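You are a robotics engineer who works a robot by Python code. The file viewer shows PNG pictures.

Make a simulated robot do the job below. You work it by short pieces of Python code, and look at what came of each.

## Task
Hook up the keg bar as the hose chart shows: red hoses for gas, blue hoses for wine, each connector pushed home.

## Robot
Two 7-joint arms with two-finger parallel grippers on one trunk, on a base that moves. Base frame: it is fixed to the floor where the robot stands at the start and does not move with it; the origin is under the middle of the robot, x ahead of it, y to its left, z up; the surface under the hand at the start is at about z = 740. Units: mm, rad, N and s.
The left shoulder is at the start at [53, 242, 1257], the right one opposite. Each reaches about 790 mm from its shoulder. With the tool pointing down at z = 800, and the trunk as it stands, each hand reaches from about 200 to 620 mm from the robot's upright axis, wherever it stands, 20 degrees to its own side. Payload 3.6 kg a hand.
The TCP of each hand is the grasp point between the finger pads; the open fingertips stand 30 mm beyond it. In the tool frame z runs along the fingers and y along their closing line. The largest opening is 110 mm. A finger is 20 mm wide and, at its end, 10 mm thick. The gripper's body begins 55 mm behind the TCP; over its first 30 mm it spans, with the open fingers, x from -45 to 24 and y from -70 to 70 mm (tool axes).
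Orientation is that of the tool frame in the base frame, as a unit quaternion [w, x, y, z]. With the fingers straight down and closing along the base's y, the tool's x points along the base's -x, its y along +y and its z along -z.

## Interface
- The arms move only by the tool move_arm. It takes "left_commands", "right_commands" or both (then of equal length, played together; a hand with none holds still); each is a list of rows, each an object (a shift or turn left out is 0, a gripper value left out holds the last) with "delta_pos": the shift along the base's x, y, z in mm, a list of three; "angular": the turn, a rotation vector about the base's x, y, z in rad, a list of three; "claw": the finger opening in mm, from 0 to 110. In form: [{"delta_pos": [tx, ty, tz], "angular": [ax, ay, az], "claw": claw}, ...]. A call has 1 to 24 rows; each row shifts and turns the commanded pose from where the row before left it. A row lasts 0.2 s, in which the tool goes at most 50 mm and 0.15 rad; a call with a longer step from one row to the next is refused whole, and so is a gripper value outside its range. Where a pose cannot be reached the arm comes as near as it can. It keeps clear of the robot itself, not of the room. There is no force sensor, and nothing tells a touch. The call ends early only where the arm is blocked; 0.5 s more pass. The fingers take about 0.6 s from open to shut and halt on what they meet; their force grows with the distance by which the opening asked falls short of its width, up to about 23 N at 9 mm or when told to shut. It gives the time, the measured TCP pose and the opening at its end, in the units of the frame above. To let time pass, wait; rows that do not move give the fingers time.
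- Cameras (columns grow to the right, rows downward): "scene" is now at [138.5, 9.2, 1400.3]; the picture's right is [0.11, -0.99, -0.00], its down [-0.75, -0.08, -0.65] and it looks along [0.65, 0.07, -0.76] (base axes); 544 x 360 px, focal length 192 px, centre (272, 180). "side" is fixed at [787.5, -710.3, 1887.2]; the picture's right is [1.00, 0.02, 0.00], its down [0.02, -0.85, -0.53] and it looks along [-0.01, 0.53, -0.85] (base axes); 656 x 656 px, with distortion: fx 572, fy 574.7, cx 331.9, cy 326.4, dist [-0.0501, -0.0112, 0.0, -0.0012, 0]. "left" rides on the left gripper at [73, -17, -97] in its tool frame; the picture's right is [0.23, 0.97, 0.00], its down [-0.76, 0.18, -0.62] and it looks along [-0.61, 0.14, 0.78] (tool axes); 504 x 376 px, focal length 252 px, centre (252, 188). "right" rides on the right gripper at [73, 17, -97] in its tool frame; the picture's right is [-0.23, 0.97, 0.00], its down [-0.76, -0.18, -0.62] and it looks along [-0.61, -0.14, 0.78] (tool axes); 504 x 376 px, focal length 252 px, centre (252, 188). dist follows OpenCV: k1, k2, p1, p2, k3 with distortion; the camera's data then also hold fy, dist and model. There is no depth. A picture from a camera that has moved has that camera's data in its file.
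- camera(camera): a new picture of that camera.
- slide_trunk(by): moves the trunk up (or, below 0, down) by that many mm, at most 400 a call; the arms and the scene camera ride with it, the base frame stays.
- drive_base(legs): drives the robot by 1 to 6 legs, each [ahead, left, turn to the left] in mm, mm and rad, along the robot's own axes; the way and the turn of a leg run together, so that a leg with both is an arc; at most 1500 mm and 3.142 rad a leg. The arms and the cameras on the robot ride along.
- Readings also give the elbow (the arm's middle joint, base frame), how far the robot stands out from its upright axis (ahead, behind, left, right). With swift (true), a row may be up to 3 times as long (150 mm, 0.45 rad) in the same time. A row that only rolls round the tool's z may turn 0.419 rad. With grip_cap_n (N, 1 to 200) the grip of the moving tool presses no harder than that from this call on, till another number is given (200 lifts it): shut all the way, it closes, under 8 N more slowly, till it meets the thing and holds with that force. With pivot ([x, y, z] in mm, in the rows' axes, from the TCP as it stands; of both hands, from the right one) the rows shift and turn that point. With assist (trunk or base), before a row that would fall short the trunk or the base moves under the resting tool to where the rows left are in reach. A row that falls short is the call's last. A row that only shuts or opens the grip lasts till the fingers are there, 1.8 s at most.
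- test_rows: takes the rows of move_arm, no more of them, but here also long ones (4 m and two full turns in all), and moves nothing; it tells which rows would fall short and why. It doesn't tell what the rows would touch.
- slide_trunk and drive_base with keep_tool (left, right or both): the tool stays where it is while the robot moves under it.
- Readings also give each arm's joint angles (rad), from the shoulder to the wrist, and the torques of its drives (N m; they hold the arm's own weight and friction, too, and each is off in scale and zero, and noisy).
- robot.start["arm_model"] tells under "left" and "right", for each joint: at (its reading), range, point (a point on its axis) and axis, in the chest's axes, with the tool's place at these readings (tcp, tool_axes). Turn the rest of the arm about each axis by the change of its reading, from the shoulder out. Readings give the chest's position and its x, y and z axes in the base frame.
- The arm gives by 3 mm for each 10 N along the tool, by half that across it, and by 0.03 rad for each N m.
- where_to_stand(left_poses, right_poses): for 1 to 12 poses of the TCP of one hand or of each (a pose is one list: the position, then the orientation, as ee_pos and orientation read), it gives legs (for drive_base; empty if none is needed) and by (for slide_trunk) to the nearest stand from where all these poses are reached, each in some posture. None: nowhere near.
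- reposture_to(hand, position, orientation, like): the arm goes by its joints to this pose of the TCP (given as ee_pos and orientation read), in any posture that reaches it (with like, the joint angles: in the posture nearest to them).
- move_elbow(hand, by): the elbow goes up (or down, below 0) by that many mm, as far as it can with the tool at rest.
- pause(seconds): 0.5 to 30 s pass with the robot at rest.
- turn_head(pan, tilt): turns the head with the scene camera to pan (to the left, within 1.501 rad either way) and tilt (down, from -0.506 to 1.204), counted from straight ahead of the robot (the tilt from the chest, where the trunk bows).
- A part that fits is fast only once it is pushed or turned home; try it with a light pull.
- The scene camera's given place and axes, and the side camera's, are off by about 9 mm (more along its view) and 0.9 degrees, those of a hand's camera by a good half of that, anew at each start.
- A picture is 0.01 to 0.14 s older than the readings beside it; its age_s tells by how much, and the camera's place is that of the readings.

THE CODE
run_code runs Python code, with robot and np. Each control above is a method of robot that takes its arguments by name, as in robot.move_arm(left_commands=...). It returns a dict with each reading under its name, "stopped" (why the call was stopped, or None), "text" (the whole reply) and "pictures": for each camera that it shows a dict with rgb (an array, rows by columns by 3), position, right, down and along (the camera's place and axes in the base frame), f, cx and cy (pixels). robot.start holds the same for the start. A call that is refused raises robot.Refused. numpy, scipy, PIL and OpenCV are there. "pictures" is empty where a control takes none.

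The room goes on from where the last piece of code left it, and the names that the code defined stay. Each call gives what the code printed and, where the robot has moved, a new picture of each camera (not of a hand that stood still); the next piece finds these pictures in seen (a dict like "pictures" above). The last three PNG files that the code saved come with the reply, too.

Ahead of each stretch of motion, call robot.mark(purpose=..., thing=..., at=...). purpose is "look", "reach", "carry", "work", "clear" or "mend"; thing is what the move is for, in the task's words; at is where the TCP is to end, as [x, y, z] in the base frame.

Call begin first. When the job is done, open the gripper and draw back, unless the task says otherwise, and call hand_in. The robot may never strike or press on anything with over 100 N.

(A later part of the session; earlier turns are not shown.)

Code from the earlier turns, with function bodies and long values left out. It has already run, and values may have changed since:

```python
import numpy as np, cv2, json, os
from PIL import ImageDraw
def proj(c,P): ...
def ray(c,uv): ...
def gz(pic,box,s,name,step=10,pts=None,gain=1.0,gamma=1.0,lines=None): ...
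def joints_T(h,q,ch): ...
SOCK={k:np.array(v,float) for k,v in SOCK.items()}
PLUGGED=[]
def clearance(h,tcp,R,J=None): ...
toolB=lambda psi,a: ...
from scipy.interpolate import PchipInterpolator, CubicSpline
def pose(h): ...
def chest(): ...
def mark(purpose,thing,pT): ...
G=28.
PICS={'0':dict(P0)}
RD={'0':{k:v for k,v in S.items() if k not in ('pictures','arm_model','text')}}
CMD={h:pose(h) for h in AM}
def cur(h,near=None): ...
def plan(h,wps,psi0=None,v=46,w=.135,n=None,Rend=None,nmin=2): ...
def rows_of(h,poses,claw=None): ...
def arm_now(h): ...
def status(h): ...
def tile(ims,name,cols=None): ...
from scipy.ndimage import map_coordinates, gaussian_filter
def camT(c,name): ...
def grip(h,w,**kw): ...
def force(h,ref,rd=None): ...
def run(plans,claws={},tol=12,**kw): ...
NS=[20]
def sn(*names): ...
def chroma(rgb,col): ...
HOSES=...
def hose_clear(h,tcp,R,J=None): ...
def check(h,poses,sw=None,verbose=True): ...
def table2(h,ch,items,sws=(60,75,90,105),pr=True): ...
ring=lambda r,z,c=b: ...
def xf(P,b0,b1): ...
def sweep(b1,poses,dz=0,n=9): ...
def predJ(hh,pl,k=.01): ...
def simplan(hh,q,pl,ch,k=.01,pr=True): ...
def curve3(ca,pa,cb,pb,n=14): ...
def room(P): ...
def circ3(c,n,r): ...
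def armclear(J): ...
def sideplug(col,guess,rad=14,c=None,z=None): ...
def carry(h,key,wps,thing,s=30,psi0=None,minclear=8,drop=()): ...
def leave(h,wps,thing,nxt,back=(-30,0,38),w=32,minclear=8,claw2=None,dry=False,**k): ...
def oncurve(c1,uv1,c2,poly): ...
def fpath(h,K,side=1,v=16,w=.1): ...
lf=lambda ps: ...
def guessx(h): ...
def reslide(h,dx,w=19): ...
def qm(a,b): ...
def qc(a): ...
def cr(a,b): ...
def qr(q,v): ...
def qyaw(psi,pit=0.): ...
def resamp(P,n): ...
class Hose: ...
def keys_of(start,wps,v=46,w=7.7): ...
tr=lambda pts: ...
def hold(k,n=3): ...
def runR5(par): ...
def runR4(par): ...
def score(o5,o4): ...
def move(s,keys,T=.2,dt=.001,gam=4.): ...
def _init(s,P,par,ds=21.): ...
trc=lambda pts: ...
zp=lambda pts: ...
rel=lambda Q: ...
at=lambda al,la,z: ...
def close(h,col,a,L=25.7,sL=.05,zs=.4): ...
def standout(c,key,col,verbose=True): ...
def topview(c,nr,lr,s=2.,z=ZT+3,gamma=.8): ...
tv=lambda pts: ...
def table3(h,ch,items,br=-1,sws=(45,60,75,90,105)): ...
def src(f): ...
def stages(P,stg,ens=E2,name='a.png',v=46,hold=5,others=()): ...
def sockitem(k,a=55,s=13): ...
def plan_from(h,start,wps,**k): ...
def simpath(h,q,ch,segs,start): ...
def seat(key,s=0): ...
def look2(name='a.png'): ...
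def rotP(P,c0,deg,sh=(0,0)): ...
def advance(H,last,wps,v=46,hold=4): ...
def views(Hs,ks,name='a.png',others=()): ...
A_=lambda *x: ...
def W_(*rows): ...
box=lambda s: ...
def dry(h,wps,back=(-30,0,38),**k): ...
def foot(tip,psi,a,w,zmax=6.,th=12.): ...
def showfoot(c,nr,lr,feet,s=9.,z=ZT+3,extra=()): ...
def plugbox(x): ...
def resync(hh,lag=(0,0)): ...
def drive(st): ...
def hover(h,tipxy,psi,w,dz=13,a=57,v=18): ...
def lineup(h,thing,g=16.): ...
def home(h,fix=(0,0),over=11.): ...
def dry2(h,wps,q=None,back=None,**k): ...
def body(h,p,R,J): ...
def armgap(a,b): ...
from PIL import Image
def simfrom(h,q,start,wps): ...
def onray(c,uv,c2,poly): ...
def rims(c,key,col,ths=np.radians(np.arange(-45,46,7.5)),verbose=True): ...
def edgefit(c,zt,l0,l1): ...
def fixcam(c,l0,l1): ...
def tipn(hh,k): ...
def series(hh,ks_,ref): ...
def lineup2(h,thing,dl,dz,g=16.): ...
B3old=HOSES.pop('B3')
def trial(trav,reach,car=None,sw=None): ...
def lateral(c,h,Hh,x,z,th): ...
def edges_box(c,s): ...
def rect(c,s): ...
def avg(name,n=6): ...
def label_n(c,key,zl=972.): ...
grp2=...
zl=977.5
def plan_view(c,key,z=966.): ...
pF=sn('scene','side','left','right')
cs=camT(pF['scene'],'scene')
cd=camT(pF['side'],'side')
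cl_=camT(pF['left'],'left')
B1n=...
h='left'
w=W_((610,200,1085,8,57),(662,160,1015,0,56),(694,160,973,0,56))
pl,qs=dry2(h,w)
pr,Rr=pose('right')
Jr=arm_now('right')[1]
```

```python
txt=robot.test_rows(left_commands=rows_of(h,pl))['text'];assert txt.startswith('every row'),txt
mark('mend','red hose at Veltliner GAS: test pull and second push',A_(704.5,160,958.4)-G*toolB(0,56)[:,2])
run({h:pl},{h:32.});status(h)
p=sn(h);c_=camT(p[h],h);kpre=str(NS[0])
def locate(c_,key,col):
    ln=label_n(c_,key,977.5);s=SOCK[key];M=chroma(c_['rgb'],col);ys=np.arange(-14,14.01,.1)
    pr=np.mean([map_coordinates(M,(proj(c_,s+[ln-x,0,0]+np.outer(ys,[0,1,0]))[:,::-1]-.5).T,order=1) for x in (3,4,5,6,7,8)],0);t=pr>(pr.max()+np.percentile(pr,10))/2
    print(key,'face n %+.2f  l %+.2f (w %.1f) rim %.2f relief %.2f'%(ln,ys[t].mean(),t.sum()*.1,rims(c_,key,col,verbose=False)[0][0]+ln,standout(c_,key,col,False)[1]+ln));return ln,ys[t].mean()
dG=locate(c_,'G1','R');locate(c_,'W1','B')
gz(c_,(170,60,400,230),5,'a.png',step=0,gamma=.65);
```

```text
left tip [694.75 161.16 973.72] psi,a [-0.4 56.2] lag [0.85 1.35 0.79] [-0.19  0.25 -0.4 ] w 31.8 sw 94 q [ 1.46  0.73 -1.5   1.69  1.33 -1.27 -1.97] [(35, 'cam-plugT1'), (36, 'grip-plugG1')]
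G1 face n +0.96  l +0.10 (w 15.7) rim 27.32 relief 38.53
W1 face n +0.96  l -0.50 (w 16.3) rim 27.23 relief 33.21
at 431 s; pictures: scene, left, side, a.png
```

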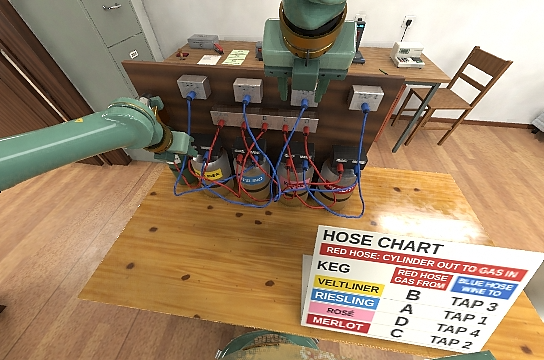

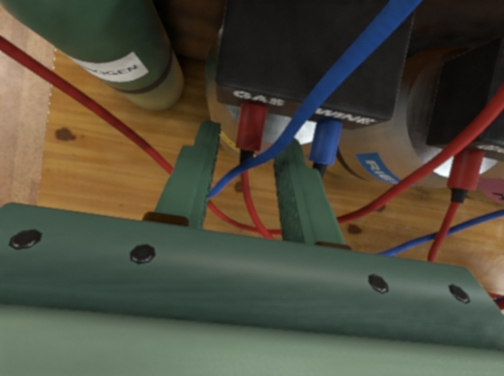

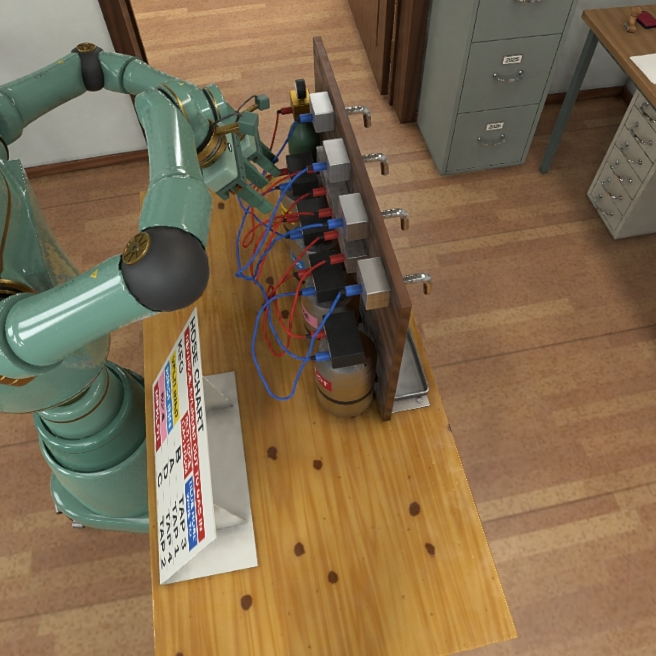

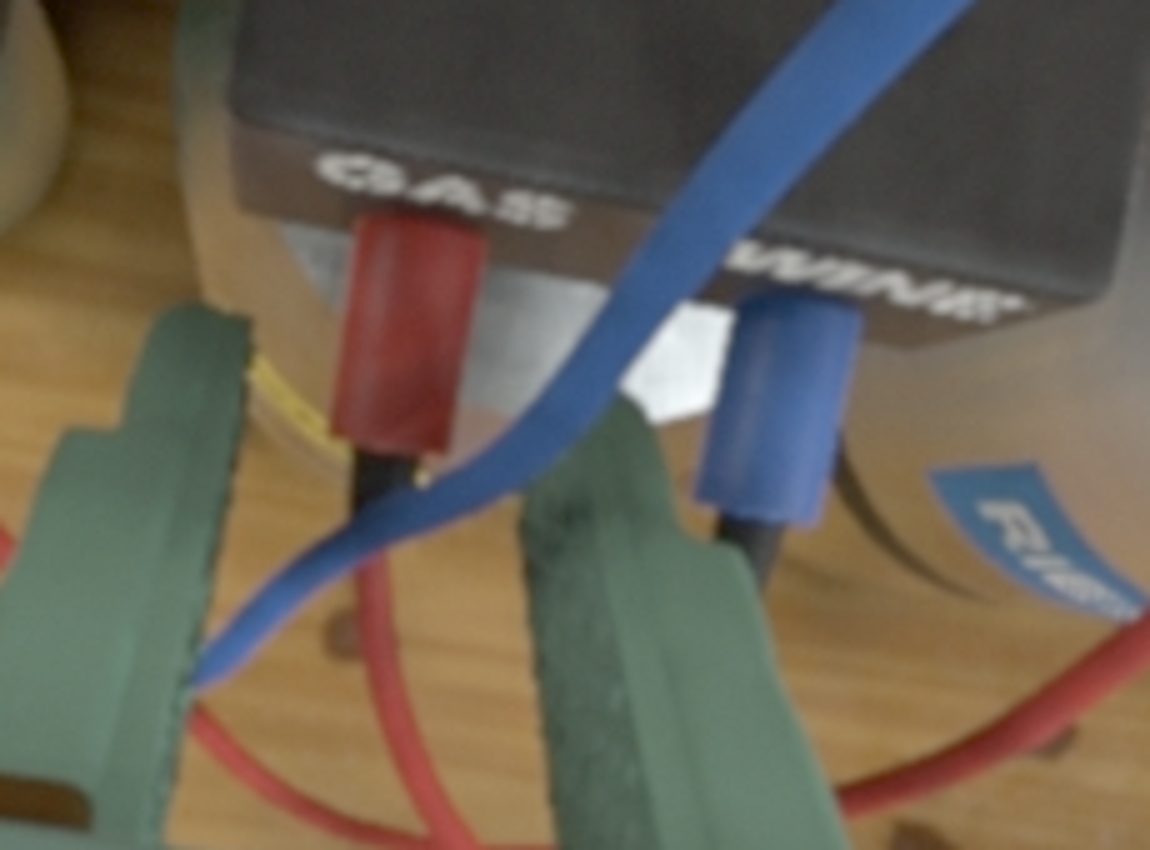

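```python
p0,R0=CMD[h];d=A_(704.5+dG[0],160+dG[1],958.4)-(pose(h)[0]+G*pose(h)[1][:,2])
run({h:[(p0+d*s,R0) for s in (.55,1)]});sn(h);kref=str(NS[0]);grip(h,0);status(h)
def chk(tag):
    p=sn(h);c_=camT(p[h],h);print(tag,'F',force(h,RD[kref]).round(1)[:3],'lag',(pose(h)[0]-CMD[h][0]).round(1));locate(c_,'G1','R');locate(c_,'W1','B');return gz(c_,(215,85,355,200),5,None,step=0,gamma=.6)
ims=[chk('gripped')];p0,R0=CMD[h]
run({h:[(p0+[x,0,0],R0) for x in (-2.5,-5)]},tol=20);ims.append(chk('pull'));tile(ims,'a.png')
```

```text
left tip [704.66 161.15 957.52] psi,a [-0.3 56.2] lag [ 0.05  2.33 -0.09] [-0.11  0.24 -0.26] w 14.8 sw 94 q [ 1.43  0.7  -1.5   1.62  1.31 -1.24 -1.99] [(17, 'grip-plugG1'), (27, 'cam-plugT1')]
gripped F [-0.1 -1.5  0.9] lag [ 0.1  2.3 -0.1]
G1 face n +0.17  l +0.90 (w 15.3) rim 26.84 relief 37.94
W1 face n +0.17  l +1.43 (w 18.0) rim 26.49 relief 35.80
pull F [-10.2  -2.1   2.3] lag [5.1 0.9 0.6]
G1 face n +0.85  l -0.35 (w 15.4) rim 27.35 relief 38.47
W1 face n +0.91  l +0.96 (w 19.5) rim 26.90 relief 36.01
at 433 s; pictures: scene, left, side, a.png
```

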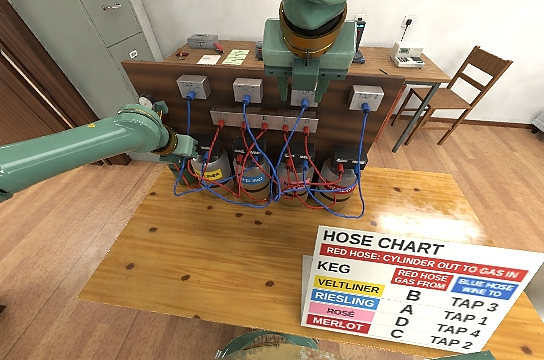

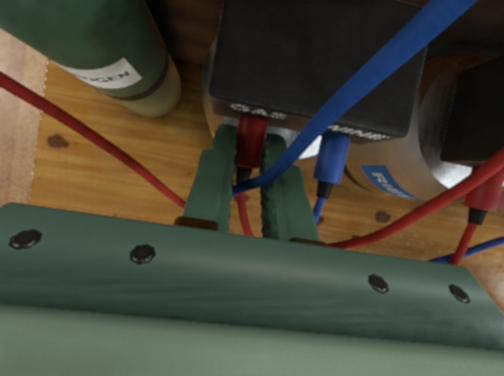

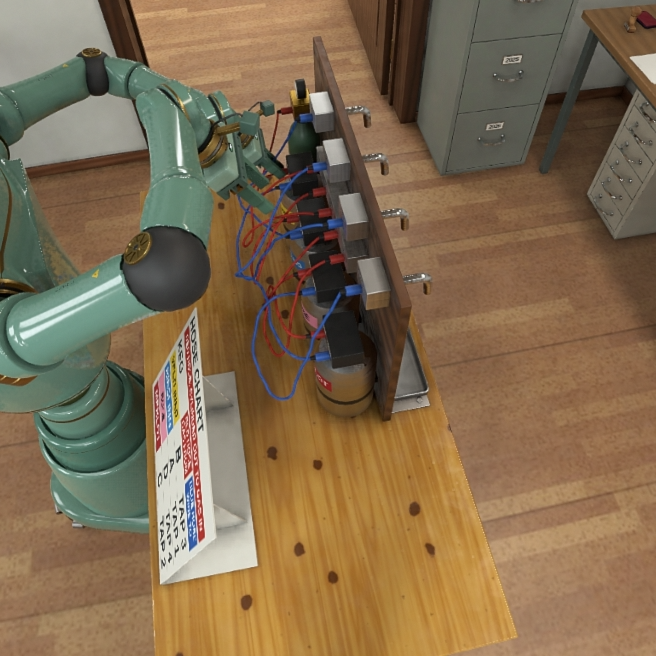

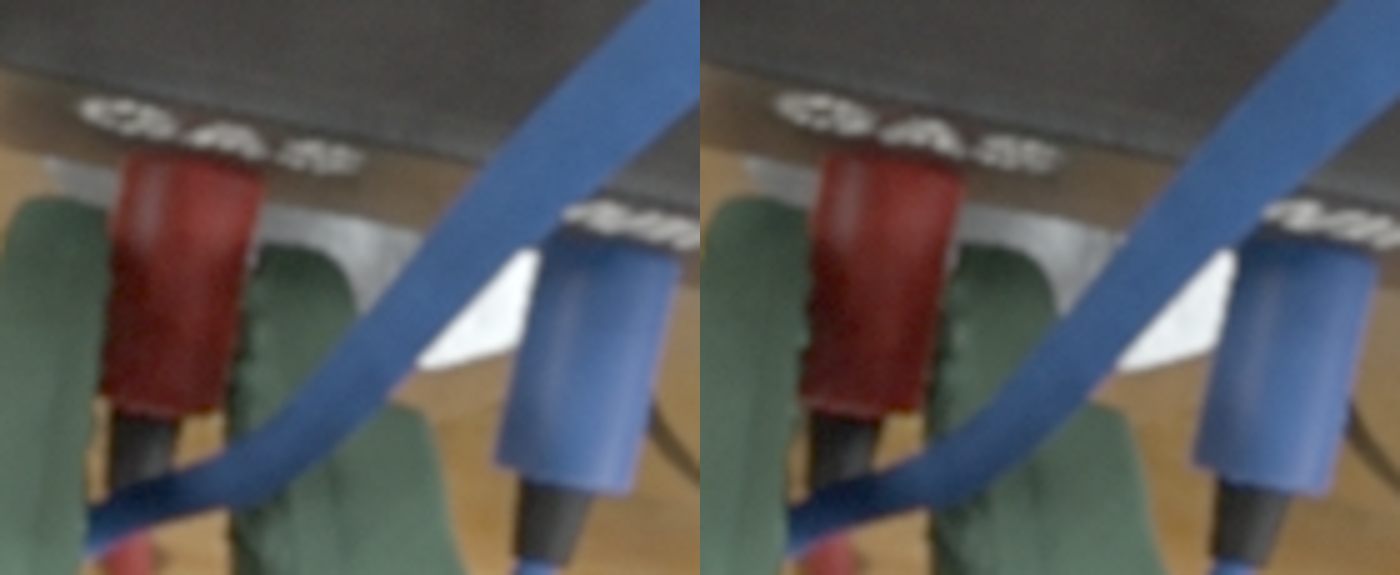

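```python
run({h:[(p0+[-7,0,0],R0)]},tol=20);ims.append(chk('pull 7'))
run({h:[(p0+[x,0,0],R0) for x in (-1,5.5,11.5)]},tol=20);ims.append(chk('push'))
run({h:[(p0+[x,0,0],R0) for x in (5,0.5)]},tol=20);ims.append(chk('relaxed'));tile(ims[1:],'a.png',cols=2)
```

```text
pull 7 F [-11.1  -1.4   2.9] lag [ 3.5  0.7 -0.3]
G1 face n -0.38  l -0.55 (w 15.4) rim 25.90 relief 32.37
W1 face n -0.31  l +1.43 (w 19.8) rim 26.58 relief 35.87
push F [26.1 -1.1 -2.3] lag [-11.2   1.5   1.2]
G1 face n -0.48  l +0.10 (w 15.1) rim 26.15 relief 37.11
W1 face n -0.57  l +1.08 (w 18.5) rim 26.38 relief 35.90
relaxed F [ 3.9 -1.   0.2] lag [0.4 2.  0.7]
G1 face n +0.83  l +0.80 (w 15.3) rim 26.67 relief 38.50
W1 face n +0.83  l +1.60 (w 18.3) rim 26.81 relief 35.91
at 436 s; pictures: scene, side, a.png
```

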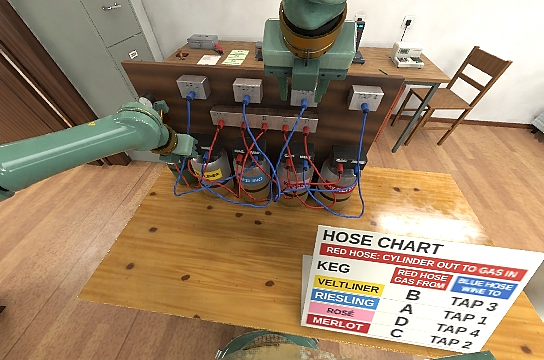

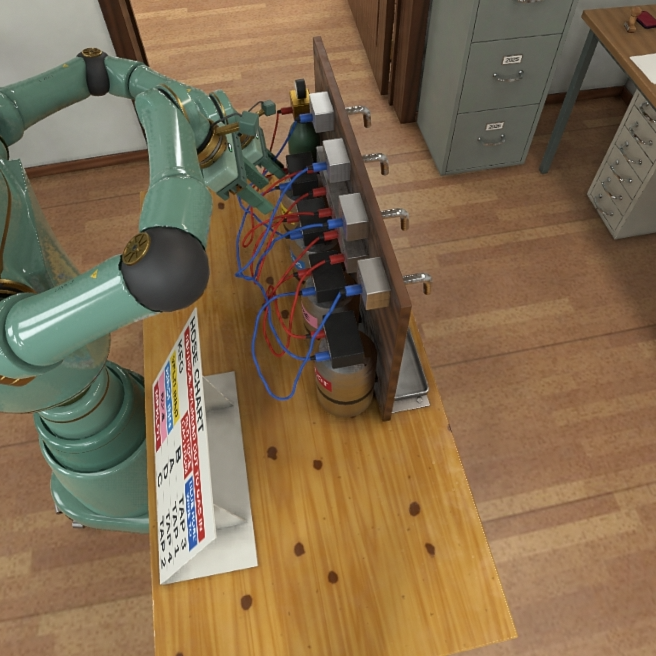

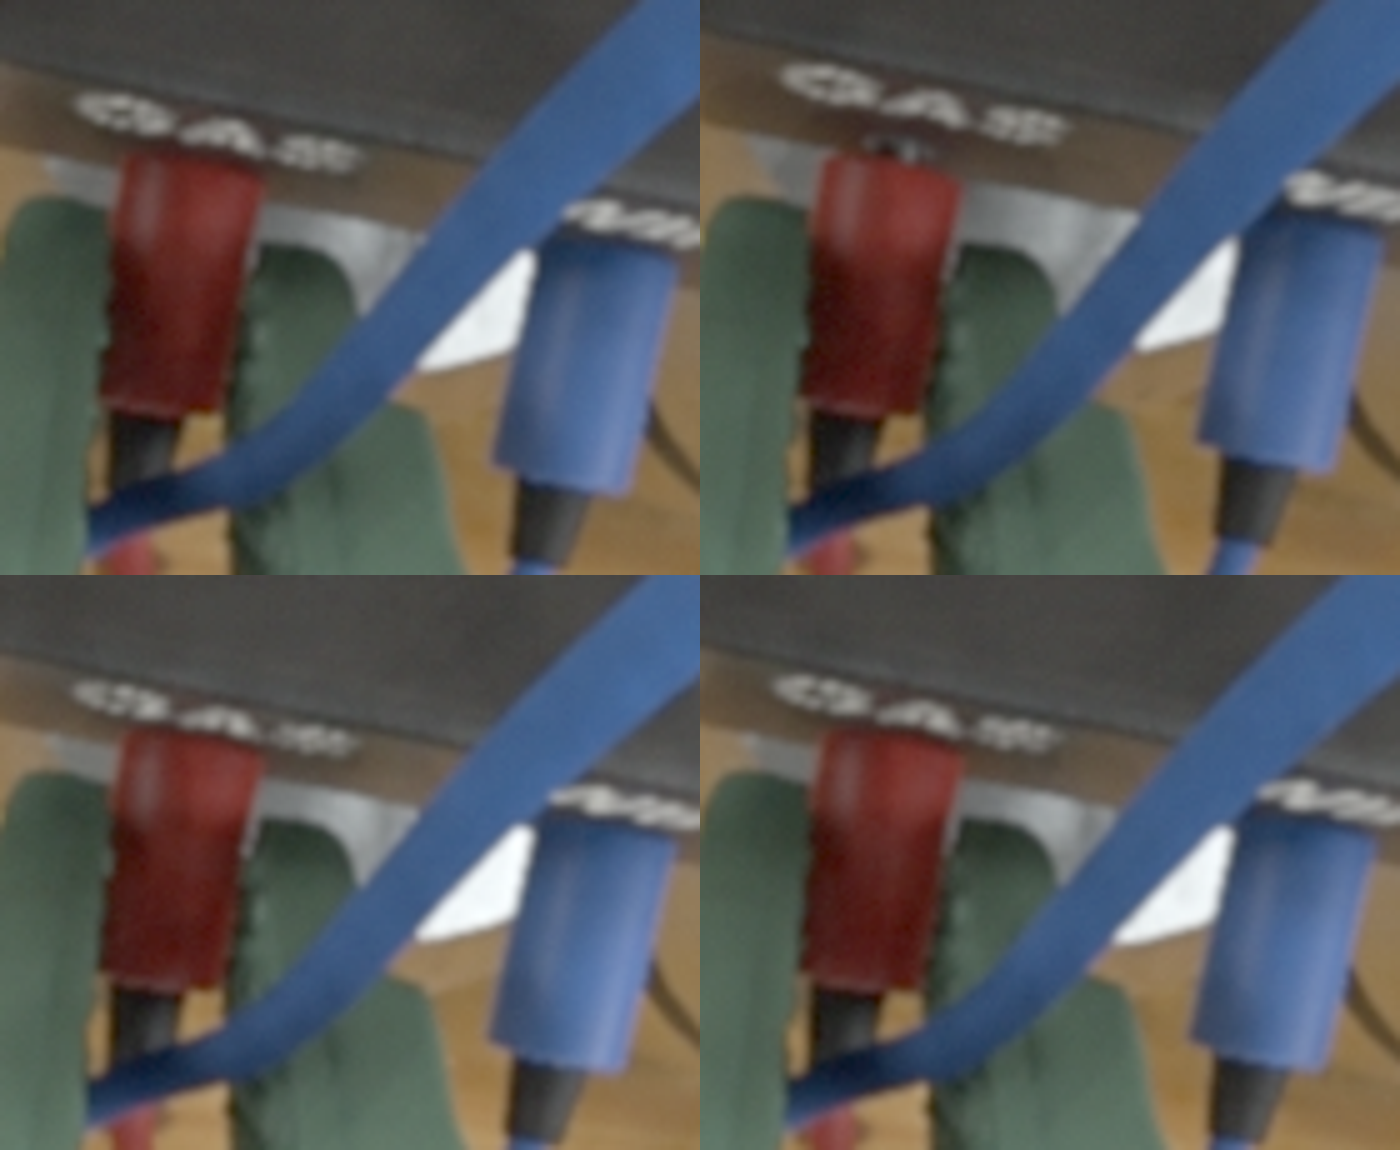

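```python
ims=[]
run({h:[(p0+[x,0,0],R0) for x in (-3.5,-7)]},tol=20);ims.append(chk('pull 7 again'))
tile(ims,'a.png')
```

```text
pull 7 again F [-10.2  -1.2   2.8] lag [4.5 1.3 0.9]
G1 face n +0.55  l -0.00 (w 15.5) rim 27.94 relief 33.13
W1 face n +0.61  l +1.44 (w 19.5) rim 26.90 relief 36.21
at 436 s; pictures: scene, left, side, a.png
```

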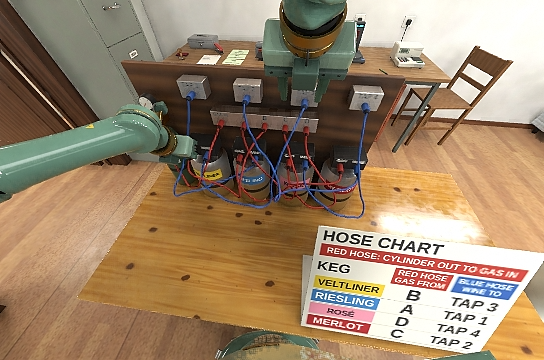

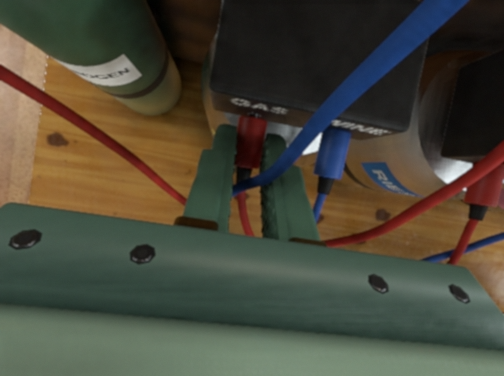

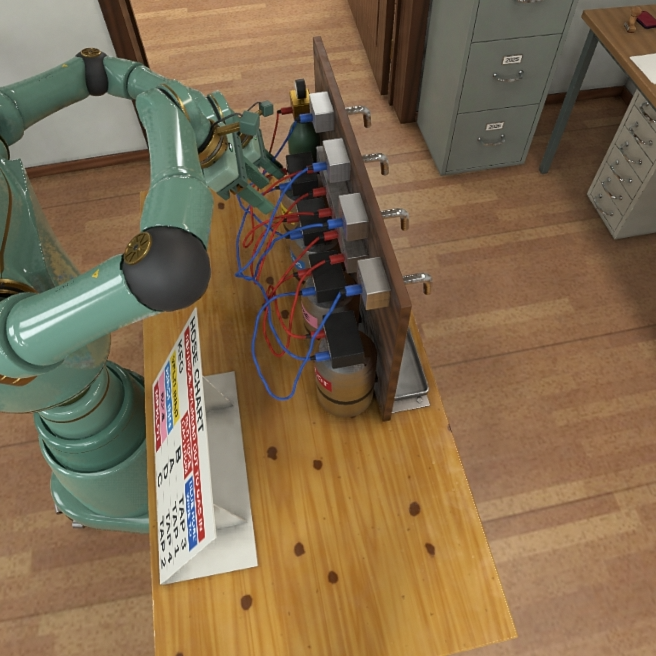

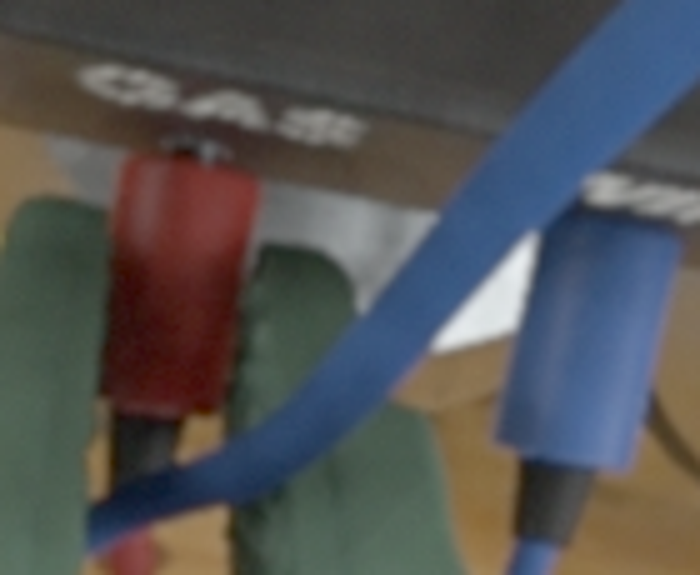

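```python
mark('mend','red hose at Veltliner GAS: push home',p0)
run({h:[(p0+[x,0,0],R0) for x in (-3,0.5,2,3,3.7,4.4,5.1,6,8.5,11.5)]},tol=20);ims=[chk('slow push')]
run({h:[(p0+[x,0,0],R0) for x in (5,0.5)]},tol=20);ims.append(chk('relaxed'));tile(ims,'a.png')
```

```text
slow push F [23.3 -1.3 -1.5] lag [-10.3   0.    2.3]
G1 face n +0.78  l -1.20 (w 15.3) rim 26.74 relief 38.44
W1 face n +0.77  l +0.02 (w 18.7) rim 26.88 relief 36.09
relaxed F [ 1.9 -1.7  0.1] lag [0.1 0.7 0.9]
G1 face n +0.64  l -0.50 (w 15.1) rim 26.62 relief 38.38
W1 face n +0.58  l +0.77 (w 19.0) rim 26.94 relief 35.97
at 439 s; pictures: scene, side, a.png
```

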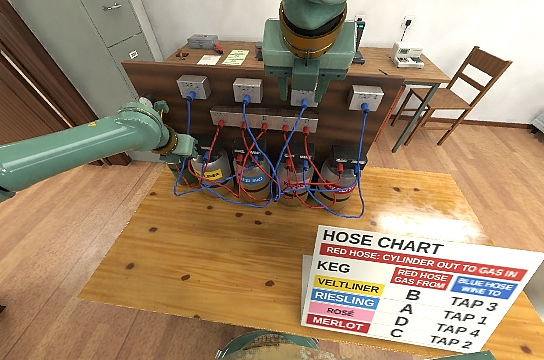

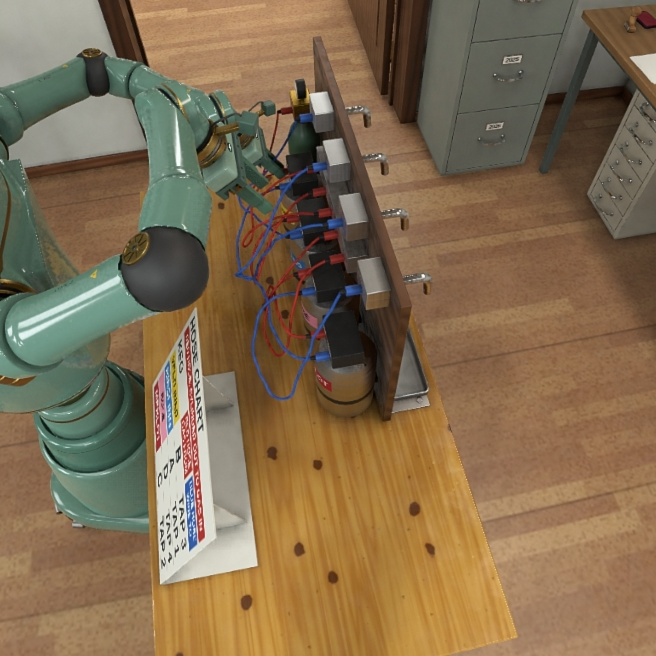

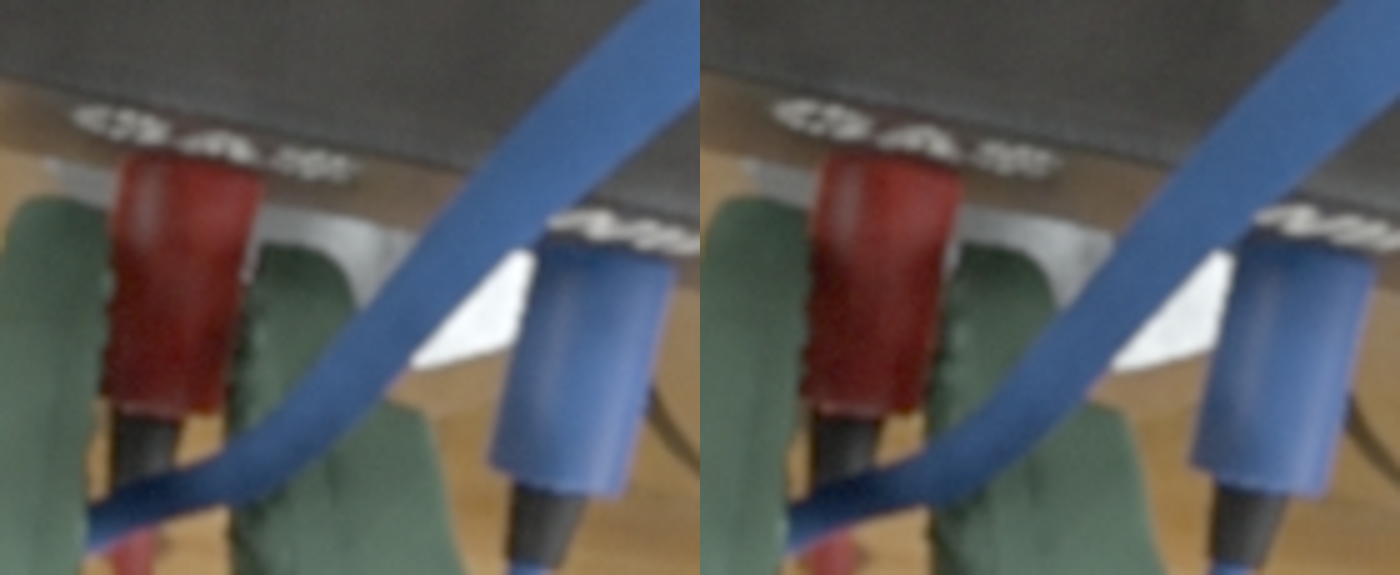

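```python
P,psi,a=cur(h,0);pl=plan(h,[(P+[-28,0,40],psi,a)]+W_((640,175,1055,3,57),(575,270,1125,15,57)),psi0=psi);cl,ok=check(h,pl);simplan(h,arm_now(h)[0],pl,chest());assert ok and cl>15
mark('clear','red hose at Veltliner GAS',pl[-1][0]);grip(h,28);im=chk('released');im.save('a.png')
c_=camT(PICS[str(NS[0])][h],h);print([(k,round(rims(c_,k,col,verbose=False)[0][0],2)) for k,col in(('G1','R'),('W1','B'),('G2','R'))])
run({h:pl},{h:[None]*3+[50.]*(len(pl)-3)});status(h)
pF=sn('scene','side','left','right');cs=camT(pF['scene'],'scene');cd=camT(pF['side'],'side');cr_=camT(pF['right'],'right')
gz(cr_,(150,0,380,240),4,'b.png',step=10,gamma=.65);gz(cs,(250,85,350,215),7,'c.png',step=10,gamma=.8);
```

```text
left 8 rows; clear ((33, 'cam-plugT1'), 0) hose ((24, 'grip-B1'), 2) | every row is in reach
sim sw [94 95 95 95 95 96 97 97] margin 0.46 row 6 joint 4 arm (117, 'plugT1') all (33, 'cam-plugT1') hose (-8, 'grip-B1')
released F [-0.6 -0.3  0.3] lag [0.3 0.  0.3]
G1 face n +0.60  l -0.75 (w 15.4) rim 26.85 relief 34.30
W1 face n +0.59  l +1.43 (w 20.6) rim 26.90 relief 33.49
[('G1', np.float64(26.25)), ('W1', np.float64(26.31)), ('G2', np.float64(25.95))]
left tip [ 573.99  269.96 1125.45] psi,a [14.9 57.2] lag [-0.96  0.15  0.52] [-0.4   0.14 -0.09] w 49.7 sw 97 q [ 1.76  1.17 -1.39  2.05  1.78 -1.7  -1.72] [(188, 'grip-reg'), (226, 'cam-reg')]
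at 442 s; pictures: scene, left, side, a.png, b.png, c.png
```

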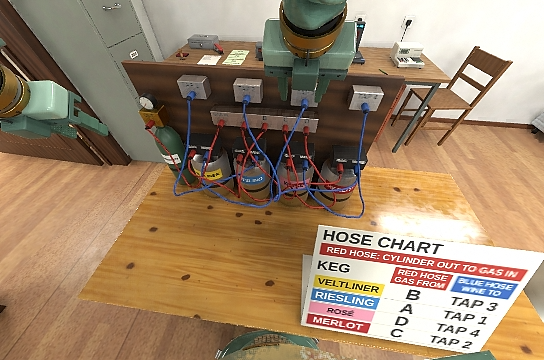

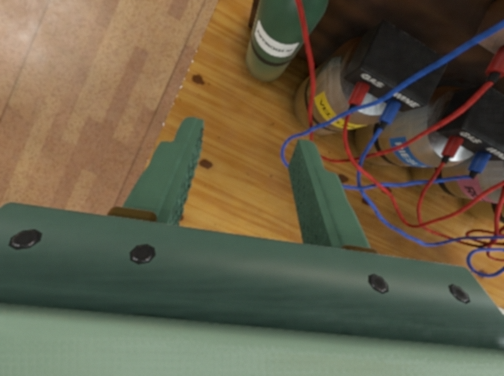

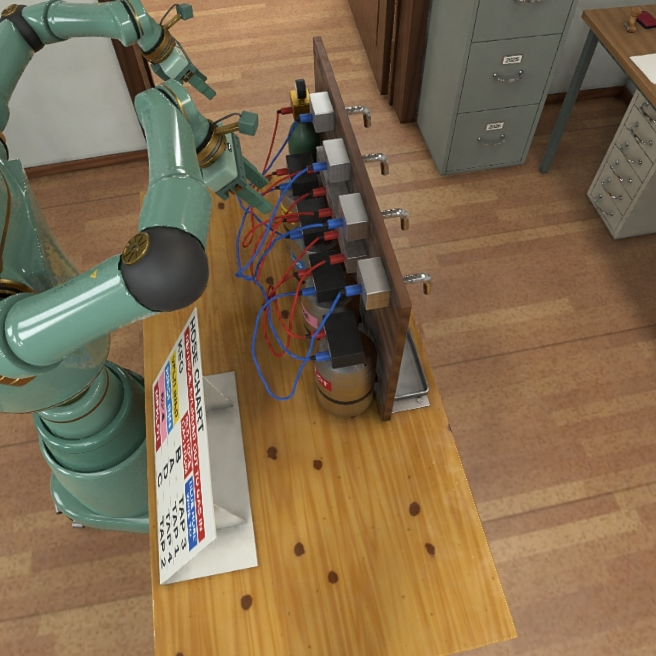

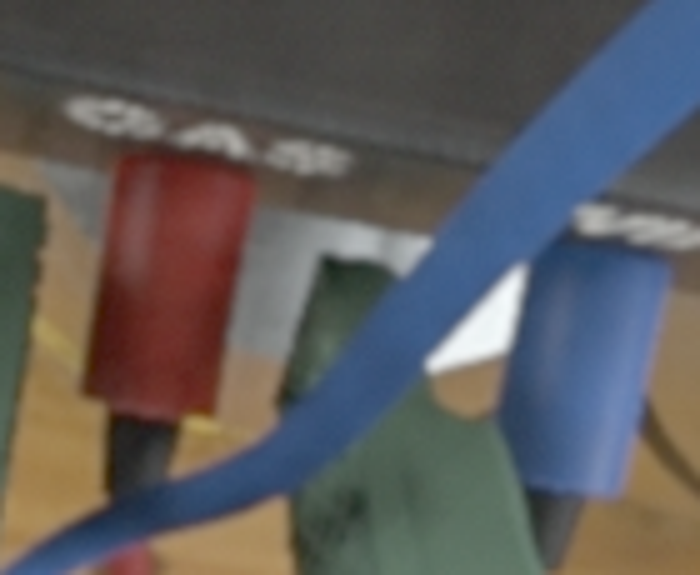

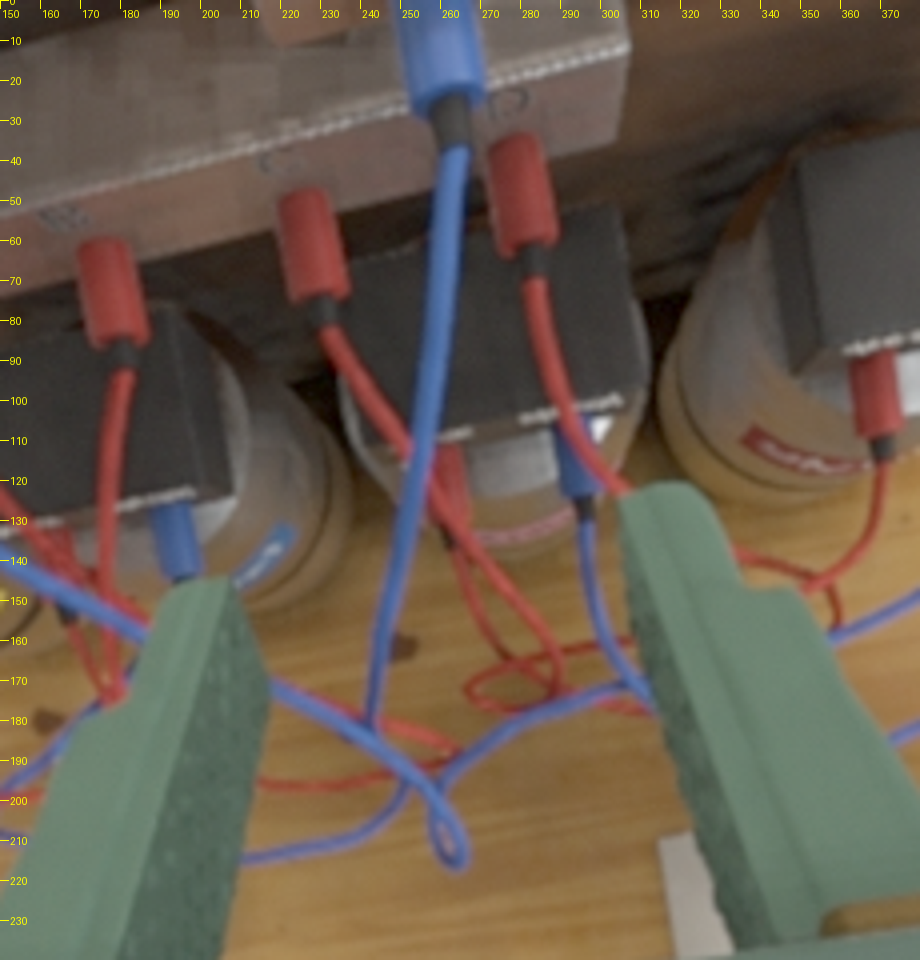

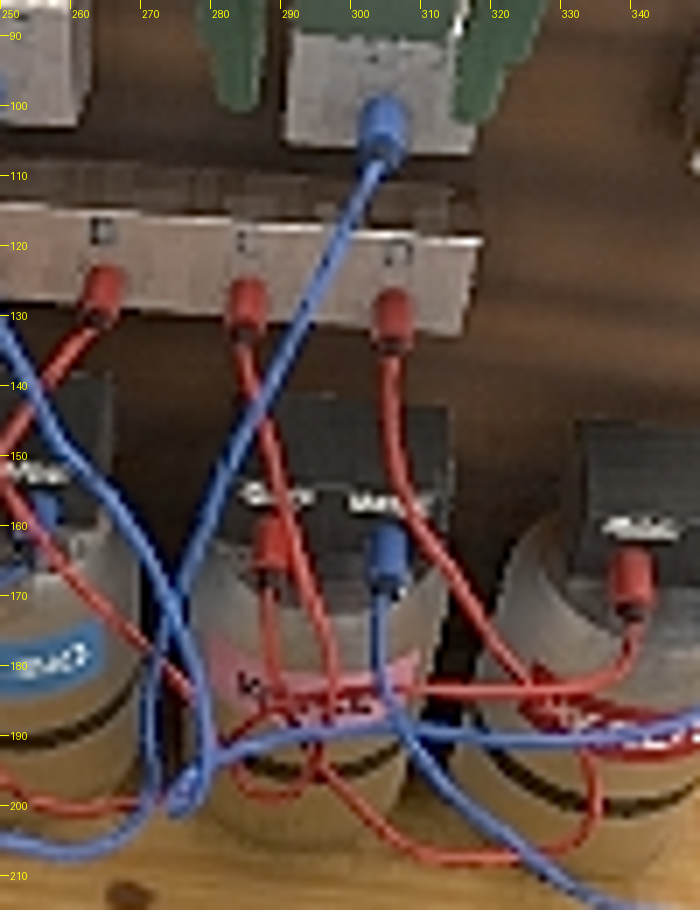

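```python
def trace(c1,uvs,c2,poly):
    D=PchipInterpolator(np.arange(len(poly)),np.array(poly,float))(np.linspace(0,len(poly)-1,400));o=[]
    for uv in uvs:
        P=c1['position']+np.arange(120,520,1.)[:,None]*ray(c1,uv);d=np.linalg.norm(proj(c2,P)[:,None]-D[None],axis=2).min(1);o.append([*P[d.argmin()],d.min()])
    return np.array(o)
sideB3=[(325,225),(312,226),(298,229),(284,234),(273,242),(266,252),(259,264),(255,274)]
B3u=trace(cr_,[(263,38),(261,60),(259,85),(256,110),(252,133),(246,160),(243,180)],cd,sideB3);print(B3u.round())
B4u=trace(cr_,[(102,80),(115,104),(135,126),(150,141),(185,158),(218,172),(243,185),(258,198)],cd,[(307,168),(294,177),(283,191),(274,212),(267,232),(257,252),(246,266),(237,274)]);print(B4u.round())
# Tap 4 and OUT against neighbours
for k in [k for k in PICS if k.isdigit() and int(k)>=205]:
    for hh in('left','right'):
        if hh in PICS[k]:
            c_=camT(PICS[k][hh],hh);s=''
            if c_['position'][2]<1200 or c_['position'][0]<680: continue
            for kk,col in(('OUT','R'),('T1','B'),('T2','B'),('T3','B'),('T4','B'),('IN','R'),('B','R'),('C','R'),('D','R')):
                uv=proj(c_,[SOCK[kk]-[13,0,0]])[0]
                if kk in PLUGGED and 15<uv[0]<490 and 15<uv[1]<200: s+=' | %s %.2f'%(kk,rims(c_,kk,col,verbose=False)[0][0])
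            print(k,hh,c_['position'].round(),s)
c4=camT(seen['right'],'right') if 'right' in seen else None
for k in ('151','152'): print(k,rims(camT(PICS[k]['left'],'left'),'T4','B',verbose=False)[0])
```

```text
[[ 744. -163. 1117.    0.]
 [ 729. -158. 1114.    0.]
 [ 712. -153. 1108.    0.]
 [ 694. -146. 1098.    0.]
 [ 677. -137. 1082.    0.]
 [ 654. -122. 1048.    0.]
 [ 630. -104.  989.    0.]]
[[ 737.  -28. 1131.    0.]
 [ 720.  -27. 1120.    0.]
 [ 701.  -35. 1108.    0.]
 [ 688.  -37. 1091.    0.]
 [ 667.  -61. 1070.    0.]
 [ 646.  -86. 1043.    0.]
 [ 625. -108. 1021.    0.]
 [ 604. -121. 1002.    0.]]
210 left [ 725.  149. 1258.]  | OUT 26.68 | T1 26.19 | T2 26.03 | IN 26.38 | B 26.16
212 left [ 737.  149. 1255.]  | OUT 26.62 | T1 25.97 | T2 26.20 | IN 26.59 | B 26.56
213 left [ 752.  149. 1257.]  | OUT 26.30 | T1 27.19 | T2 26.15 | IN 26.09 | B 26.02 | C 26.26
214 left [ 757.  148. 1256.]  | OUT 26.15 | T1 25.25 | T2 25.45 | IN 26.03 | B 26.07
215 left [ 754.  149. 1258.]  | OUT 26.17 | T1 25.27 | T2 25.53 | IN 25.96 | B 25.95 | C 26.16
217 left [ 753.  147. 1258.]  | OUT 26.52 | T1 25.76 | T2 26.27 | IN 26.37 | B 26.30 | C 26.57
221 right [ 724. -175. 1252.]  | T3 27.33 | IN 26.68 | B 26.92 | C 27.31 | D 24.98
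223 right [ 739. -176. 1252.]  | T2 26.38 | T3 26.05 | IN 26.11 | B 26.03 | C 26.42 | D 26.31
224 right [ 754. -176. 1254.]  | T2 26.18 | T3 27.29 | IN 26.28 | B 26.13 | C 26.23 | D 27.08
225 right [ 759. -178. 1254.]  | T2 25.16 | T3 25.82 | B 26.22 | C 26.37 | D 26.46
226 right [ 756. -177. 1254.]  | T2 25.36 | T3 25.64 | B 25.91 | C 26.54 | D 26.98
228 right [ 754. -176. 1253.]  | T2 25.79 | T3 25.96 | B 26.04 | C 25.78 | D 26.27
231 right [ 723.  -28. 1258.]  | T1 25.16 | T2 26.23 | IN 25.93 | B 25.86 | C 26.27 | D 26.18
233 right [ 737.  -27. 1256.]  | T1 26.19 | T2 25.80 | IN 26.72 | B 26.59 | C 26.90 | D 26.91
234 right [ 748.  -28. 1255.]  | T1 26.02 | T2 26.16 | IN 26.33 | B 26.33 | C 26.82 | D 26.82
235 right [ 756.  -27. 1256.]  | T1 25.40 | T2 25.25 | IN 25.72 | B 25.54 | C 25.98 | D 25.85
236 right [ 752.  -27. 1256.]  | T1 26.34 | T2 26.40 | IN 26.53 | B 26.42 | C 26.80 | D 26.75
237 right [ 757.  -26. 1257.]  | T1 25.20 | T2 25.10 | IN 25.58 | B 25.51 | C 25.89 | D 25.75
238 right [ 755.  -26. 1257.]  | T1 25.10 | T2 25.11 | IN 25.59 | B 25.46 | C 25.81 | D 25.87
239 right [ 755.  -27. 1255.]  | T1 25.46 | T2 25.50 | IN 26.03 | B 25.80 | C 26.32 | D 26.29
151 (np.float64(26.245114809013145), np.float64(0.21073961779395922))
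152 (np.float64(27.038088331760022), np.float64(0.10696469398095154))
at 442 s; pictures: none, as the robot has not moved
```

```python
h='right'
HOSES['B3']=np.vstack([B3old[:0],[[684,112,958],[640,112,940],[605,95,905],[590,20,895],[600,-70,920]],B3u[::-1,:3]])
HOSES['B4']=B4u[:,:3]
aP=44
w=W_((672,-183,1128,0,47),(752,-180,1049,0,aP))
pl,qs=dry2(h,w);print([clearance(h,p_,R_)[0] for p_,R_ in pl])
for key in 'DC':
    R=toolB(0,aP);tcp=SOCK[key]-[14.5,0,0]-G*R[:,2];print(key,clearance(h,tcp,R),hose_clear(h,tcp,R)[:4])
simpath(h,qs[-1],chest(),[('in',W_((765,-179,1036,0,aP))),('toC',W_((735,-180,1066,0,aP),(675,-170,1125,0,aP),(672,-125,1128,0,aP),(735,-116,1066,0,aP),(765,-119,1036,0,aP))),('out',W_((735,-117,1066,0,aP),(665,-125,1135,0,48),(620,-170,1185,0,55)))],w[-1])
```

```text
sim sw [68 69 71 72 74 75] margin 0.37 row 2 joint 4 arm (112, 'plugT3') all (22, 'grip-plugT3') hose (4, 'grip-B3')
right 6 rows; clear ((22, 'grip-plugT3'), 5) hose ((4, 'grip-B3'), 5) | every row is in reach
[(249, 85), (238, 57), (203, 18), (163, 7), (130, 5), (112, 4)]
[(133, 'grip-plugT3'), (111, 'grip-plugT3'), (79, 'grip-plugT3'), (48, 'grip-plugT3'), (25, 'grip-plugT3'), (22, 'grip-plugT3')]
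D [(14, 'grip-plugD'), (48, 'cam-plugT3'), (51, 'wrist-plugT3')] [(-11, 'grip-B3'), (4, 'grip-D'), (20, 'wrist-B3'), (27, 'grip-C')]
C [(14, 'grip-plugC'), (46, 'cam-plugT3'), (58, 'wrist-plugT3')] [(-11, 'grip-B3'), (4, 'grip-C'), (11, 'grip-B4'), (16, 'wrist-B3')]
  in    rows  3 margin  0.61 (row 0 j4) sw  76 arm (94, 'plugT3') hose (-11, 'grip-B3')
  toC   rows  9 margin  0.38 (row 3 j4) sw  79 arm (99, 'plugT3') hose (-11, 'grip-B3')
  out   rows  7 margin  0.40 (row 6 j4) sw  74 arm (116, 'plugT3') hose (-3, 'grip-B3')
at 442 s; pictures: scene, side
```

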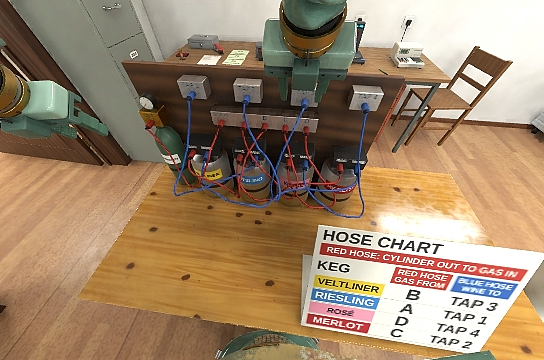

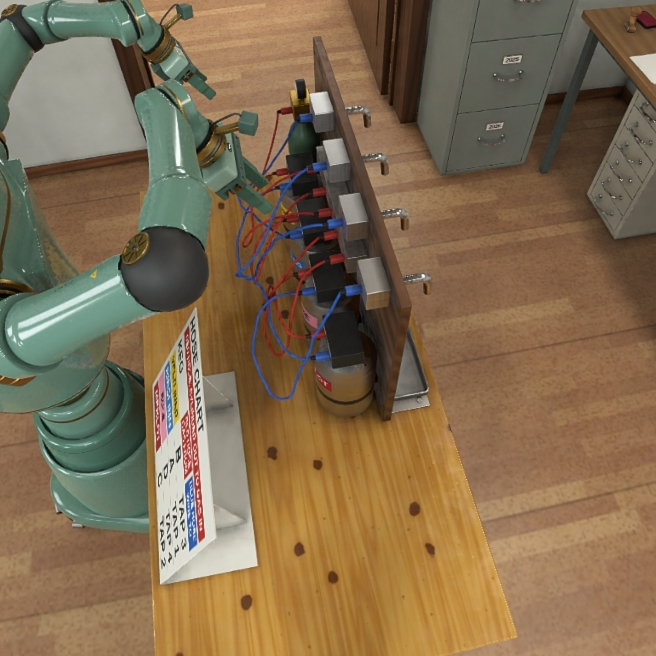

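```python
txt=robot.test_rows(right_commands=rows_of(h,pl))['text'];assert txt.startswith('every row'),txt
mark('mend','red hose at outlet D: second push',SOCK['D']-[14.5,0,0]-G*toolB(0,aP)[:,2])
run({h:pl},{h:26.});status(h)
def locM(key,show=True):
    p=sn(h);c_=camT(p[h],h);s=SOCK[key];M=chroma(c_['rgb'],'R');ys=np.arange(-14,14.01,.1)
    pf,sd,n_=edgefit(c_,1065.8,-195,-20);ln=np.polyval(pf,s[1])-779.69
    pr=np.mean([map_coordinates(M,(proj(c_,s+[ln-x,0,0]+np.outer(ys,[0,1,0]))[:,::-1]-.5).T,order=1) for x in (2,2.5,3,3.5,4)],0);t=pr>(pr.max()+np.percentile(pr,10))/2
    c2,_=fixcam(c_,-195,-20)
    print(key,'face n %+.2f (sd %.2f, %d) l %+.2f (w %.1f)'%(ln,sd,n_,ys[t].mean(),t.sum()*.1),[(k,round(rims(c2,k,'R',verbose=False)[0][0],2)) for k in 'ABCD' if 15<proj(c2,[SOCK[k]])[0,0]<490])
    return ln,ys[t].mean(),c_
dn_,dl_,c_=locM('D');gz(c_,(0,0,504,250),3,'a.png',step=0,gamma=.65);
```

```text
right tip [ 751.63 -181.56 1050.21] psi,a [-0.2 44.1] lag [-0.34 -1.43  1.25] [-0.17  0.11 -0.21] w 26.2 sw 73 q [ 1.9   0.57 -1.93  1.92  1.33 -1.63 -0.9 ] [(21, 'grip-plugT3'), (66, 'cam-plugT3')]
D face n +0.03 (sd 0.10, 33) l -1.00 (w 13.9) [('B', np.float64(26.7)), ('C', np.float64(26.15)), ('D', np.float64(27.58))]
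at 444 s; pictures: scene, right, side, a.png
```

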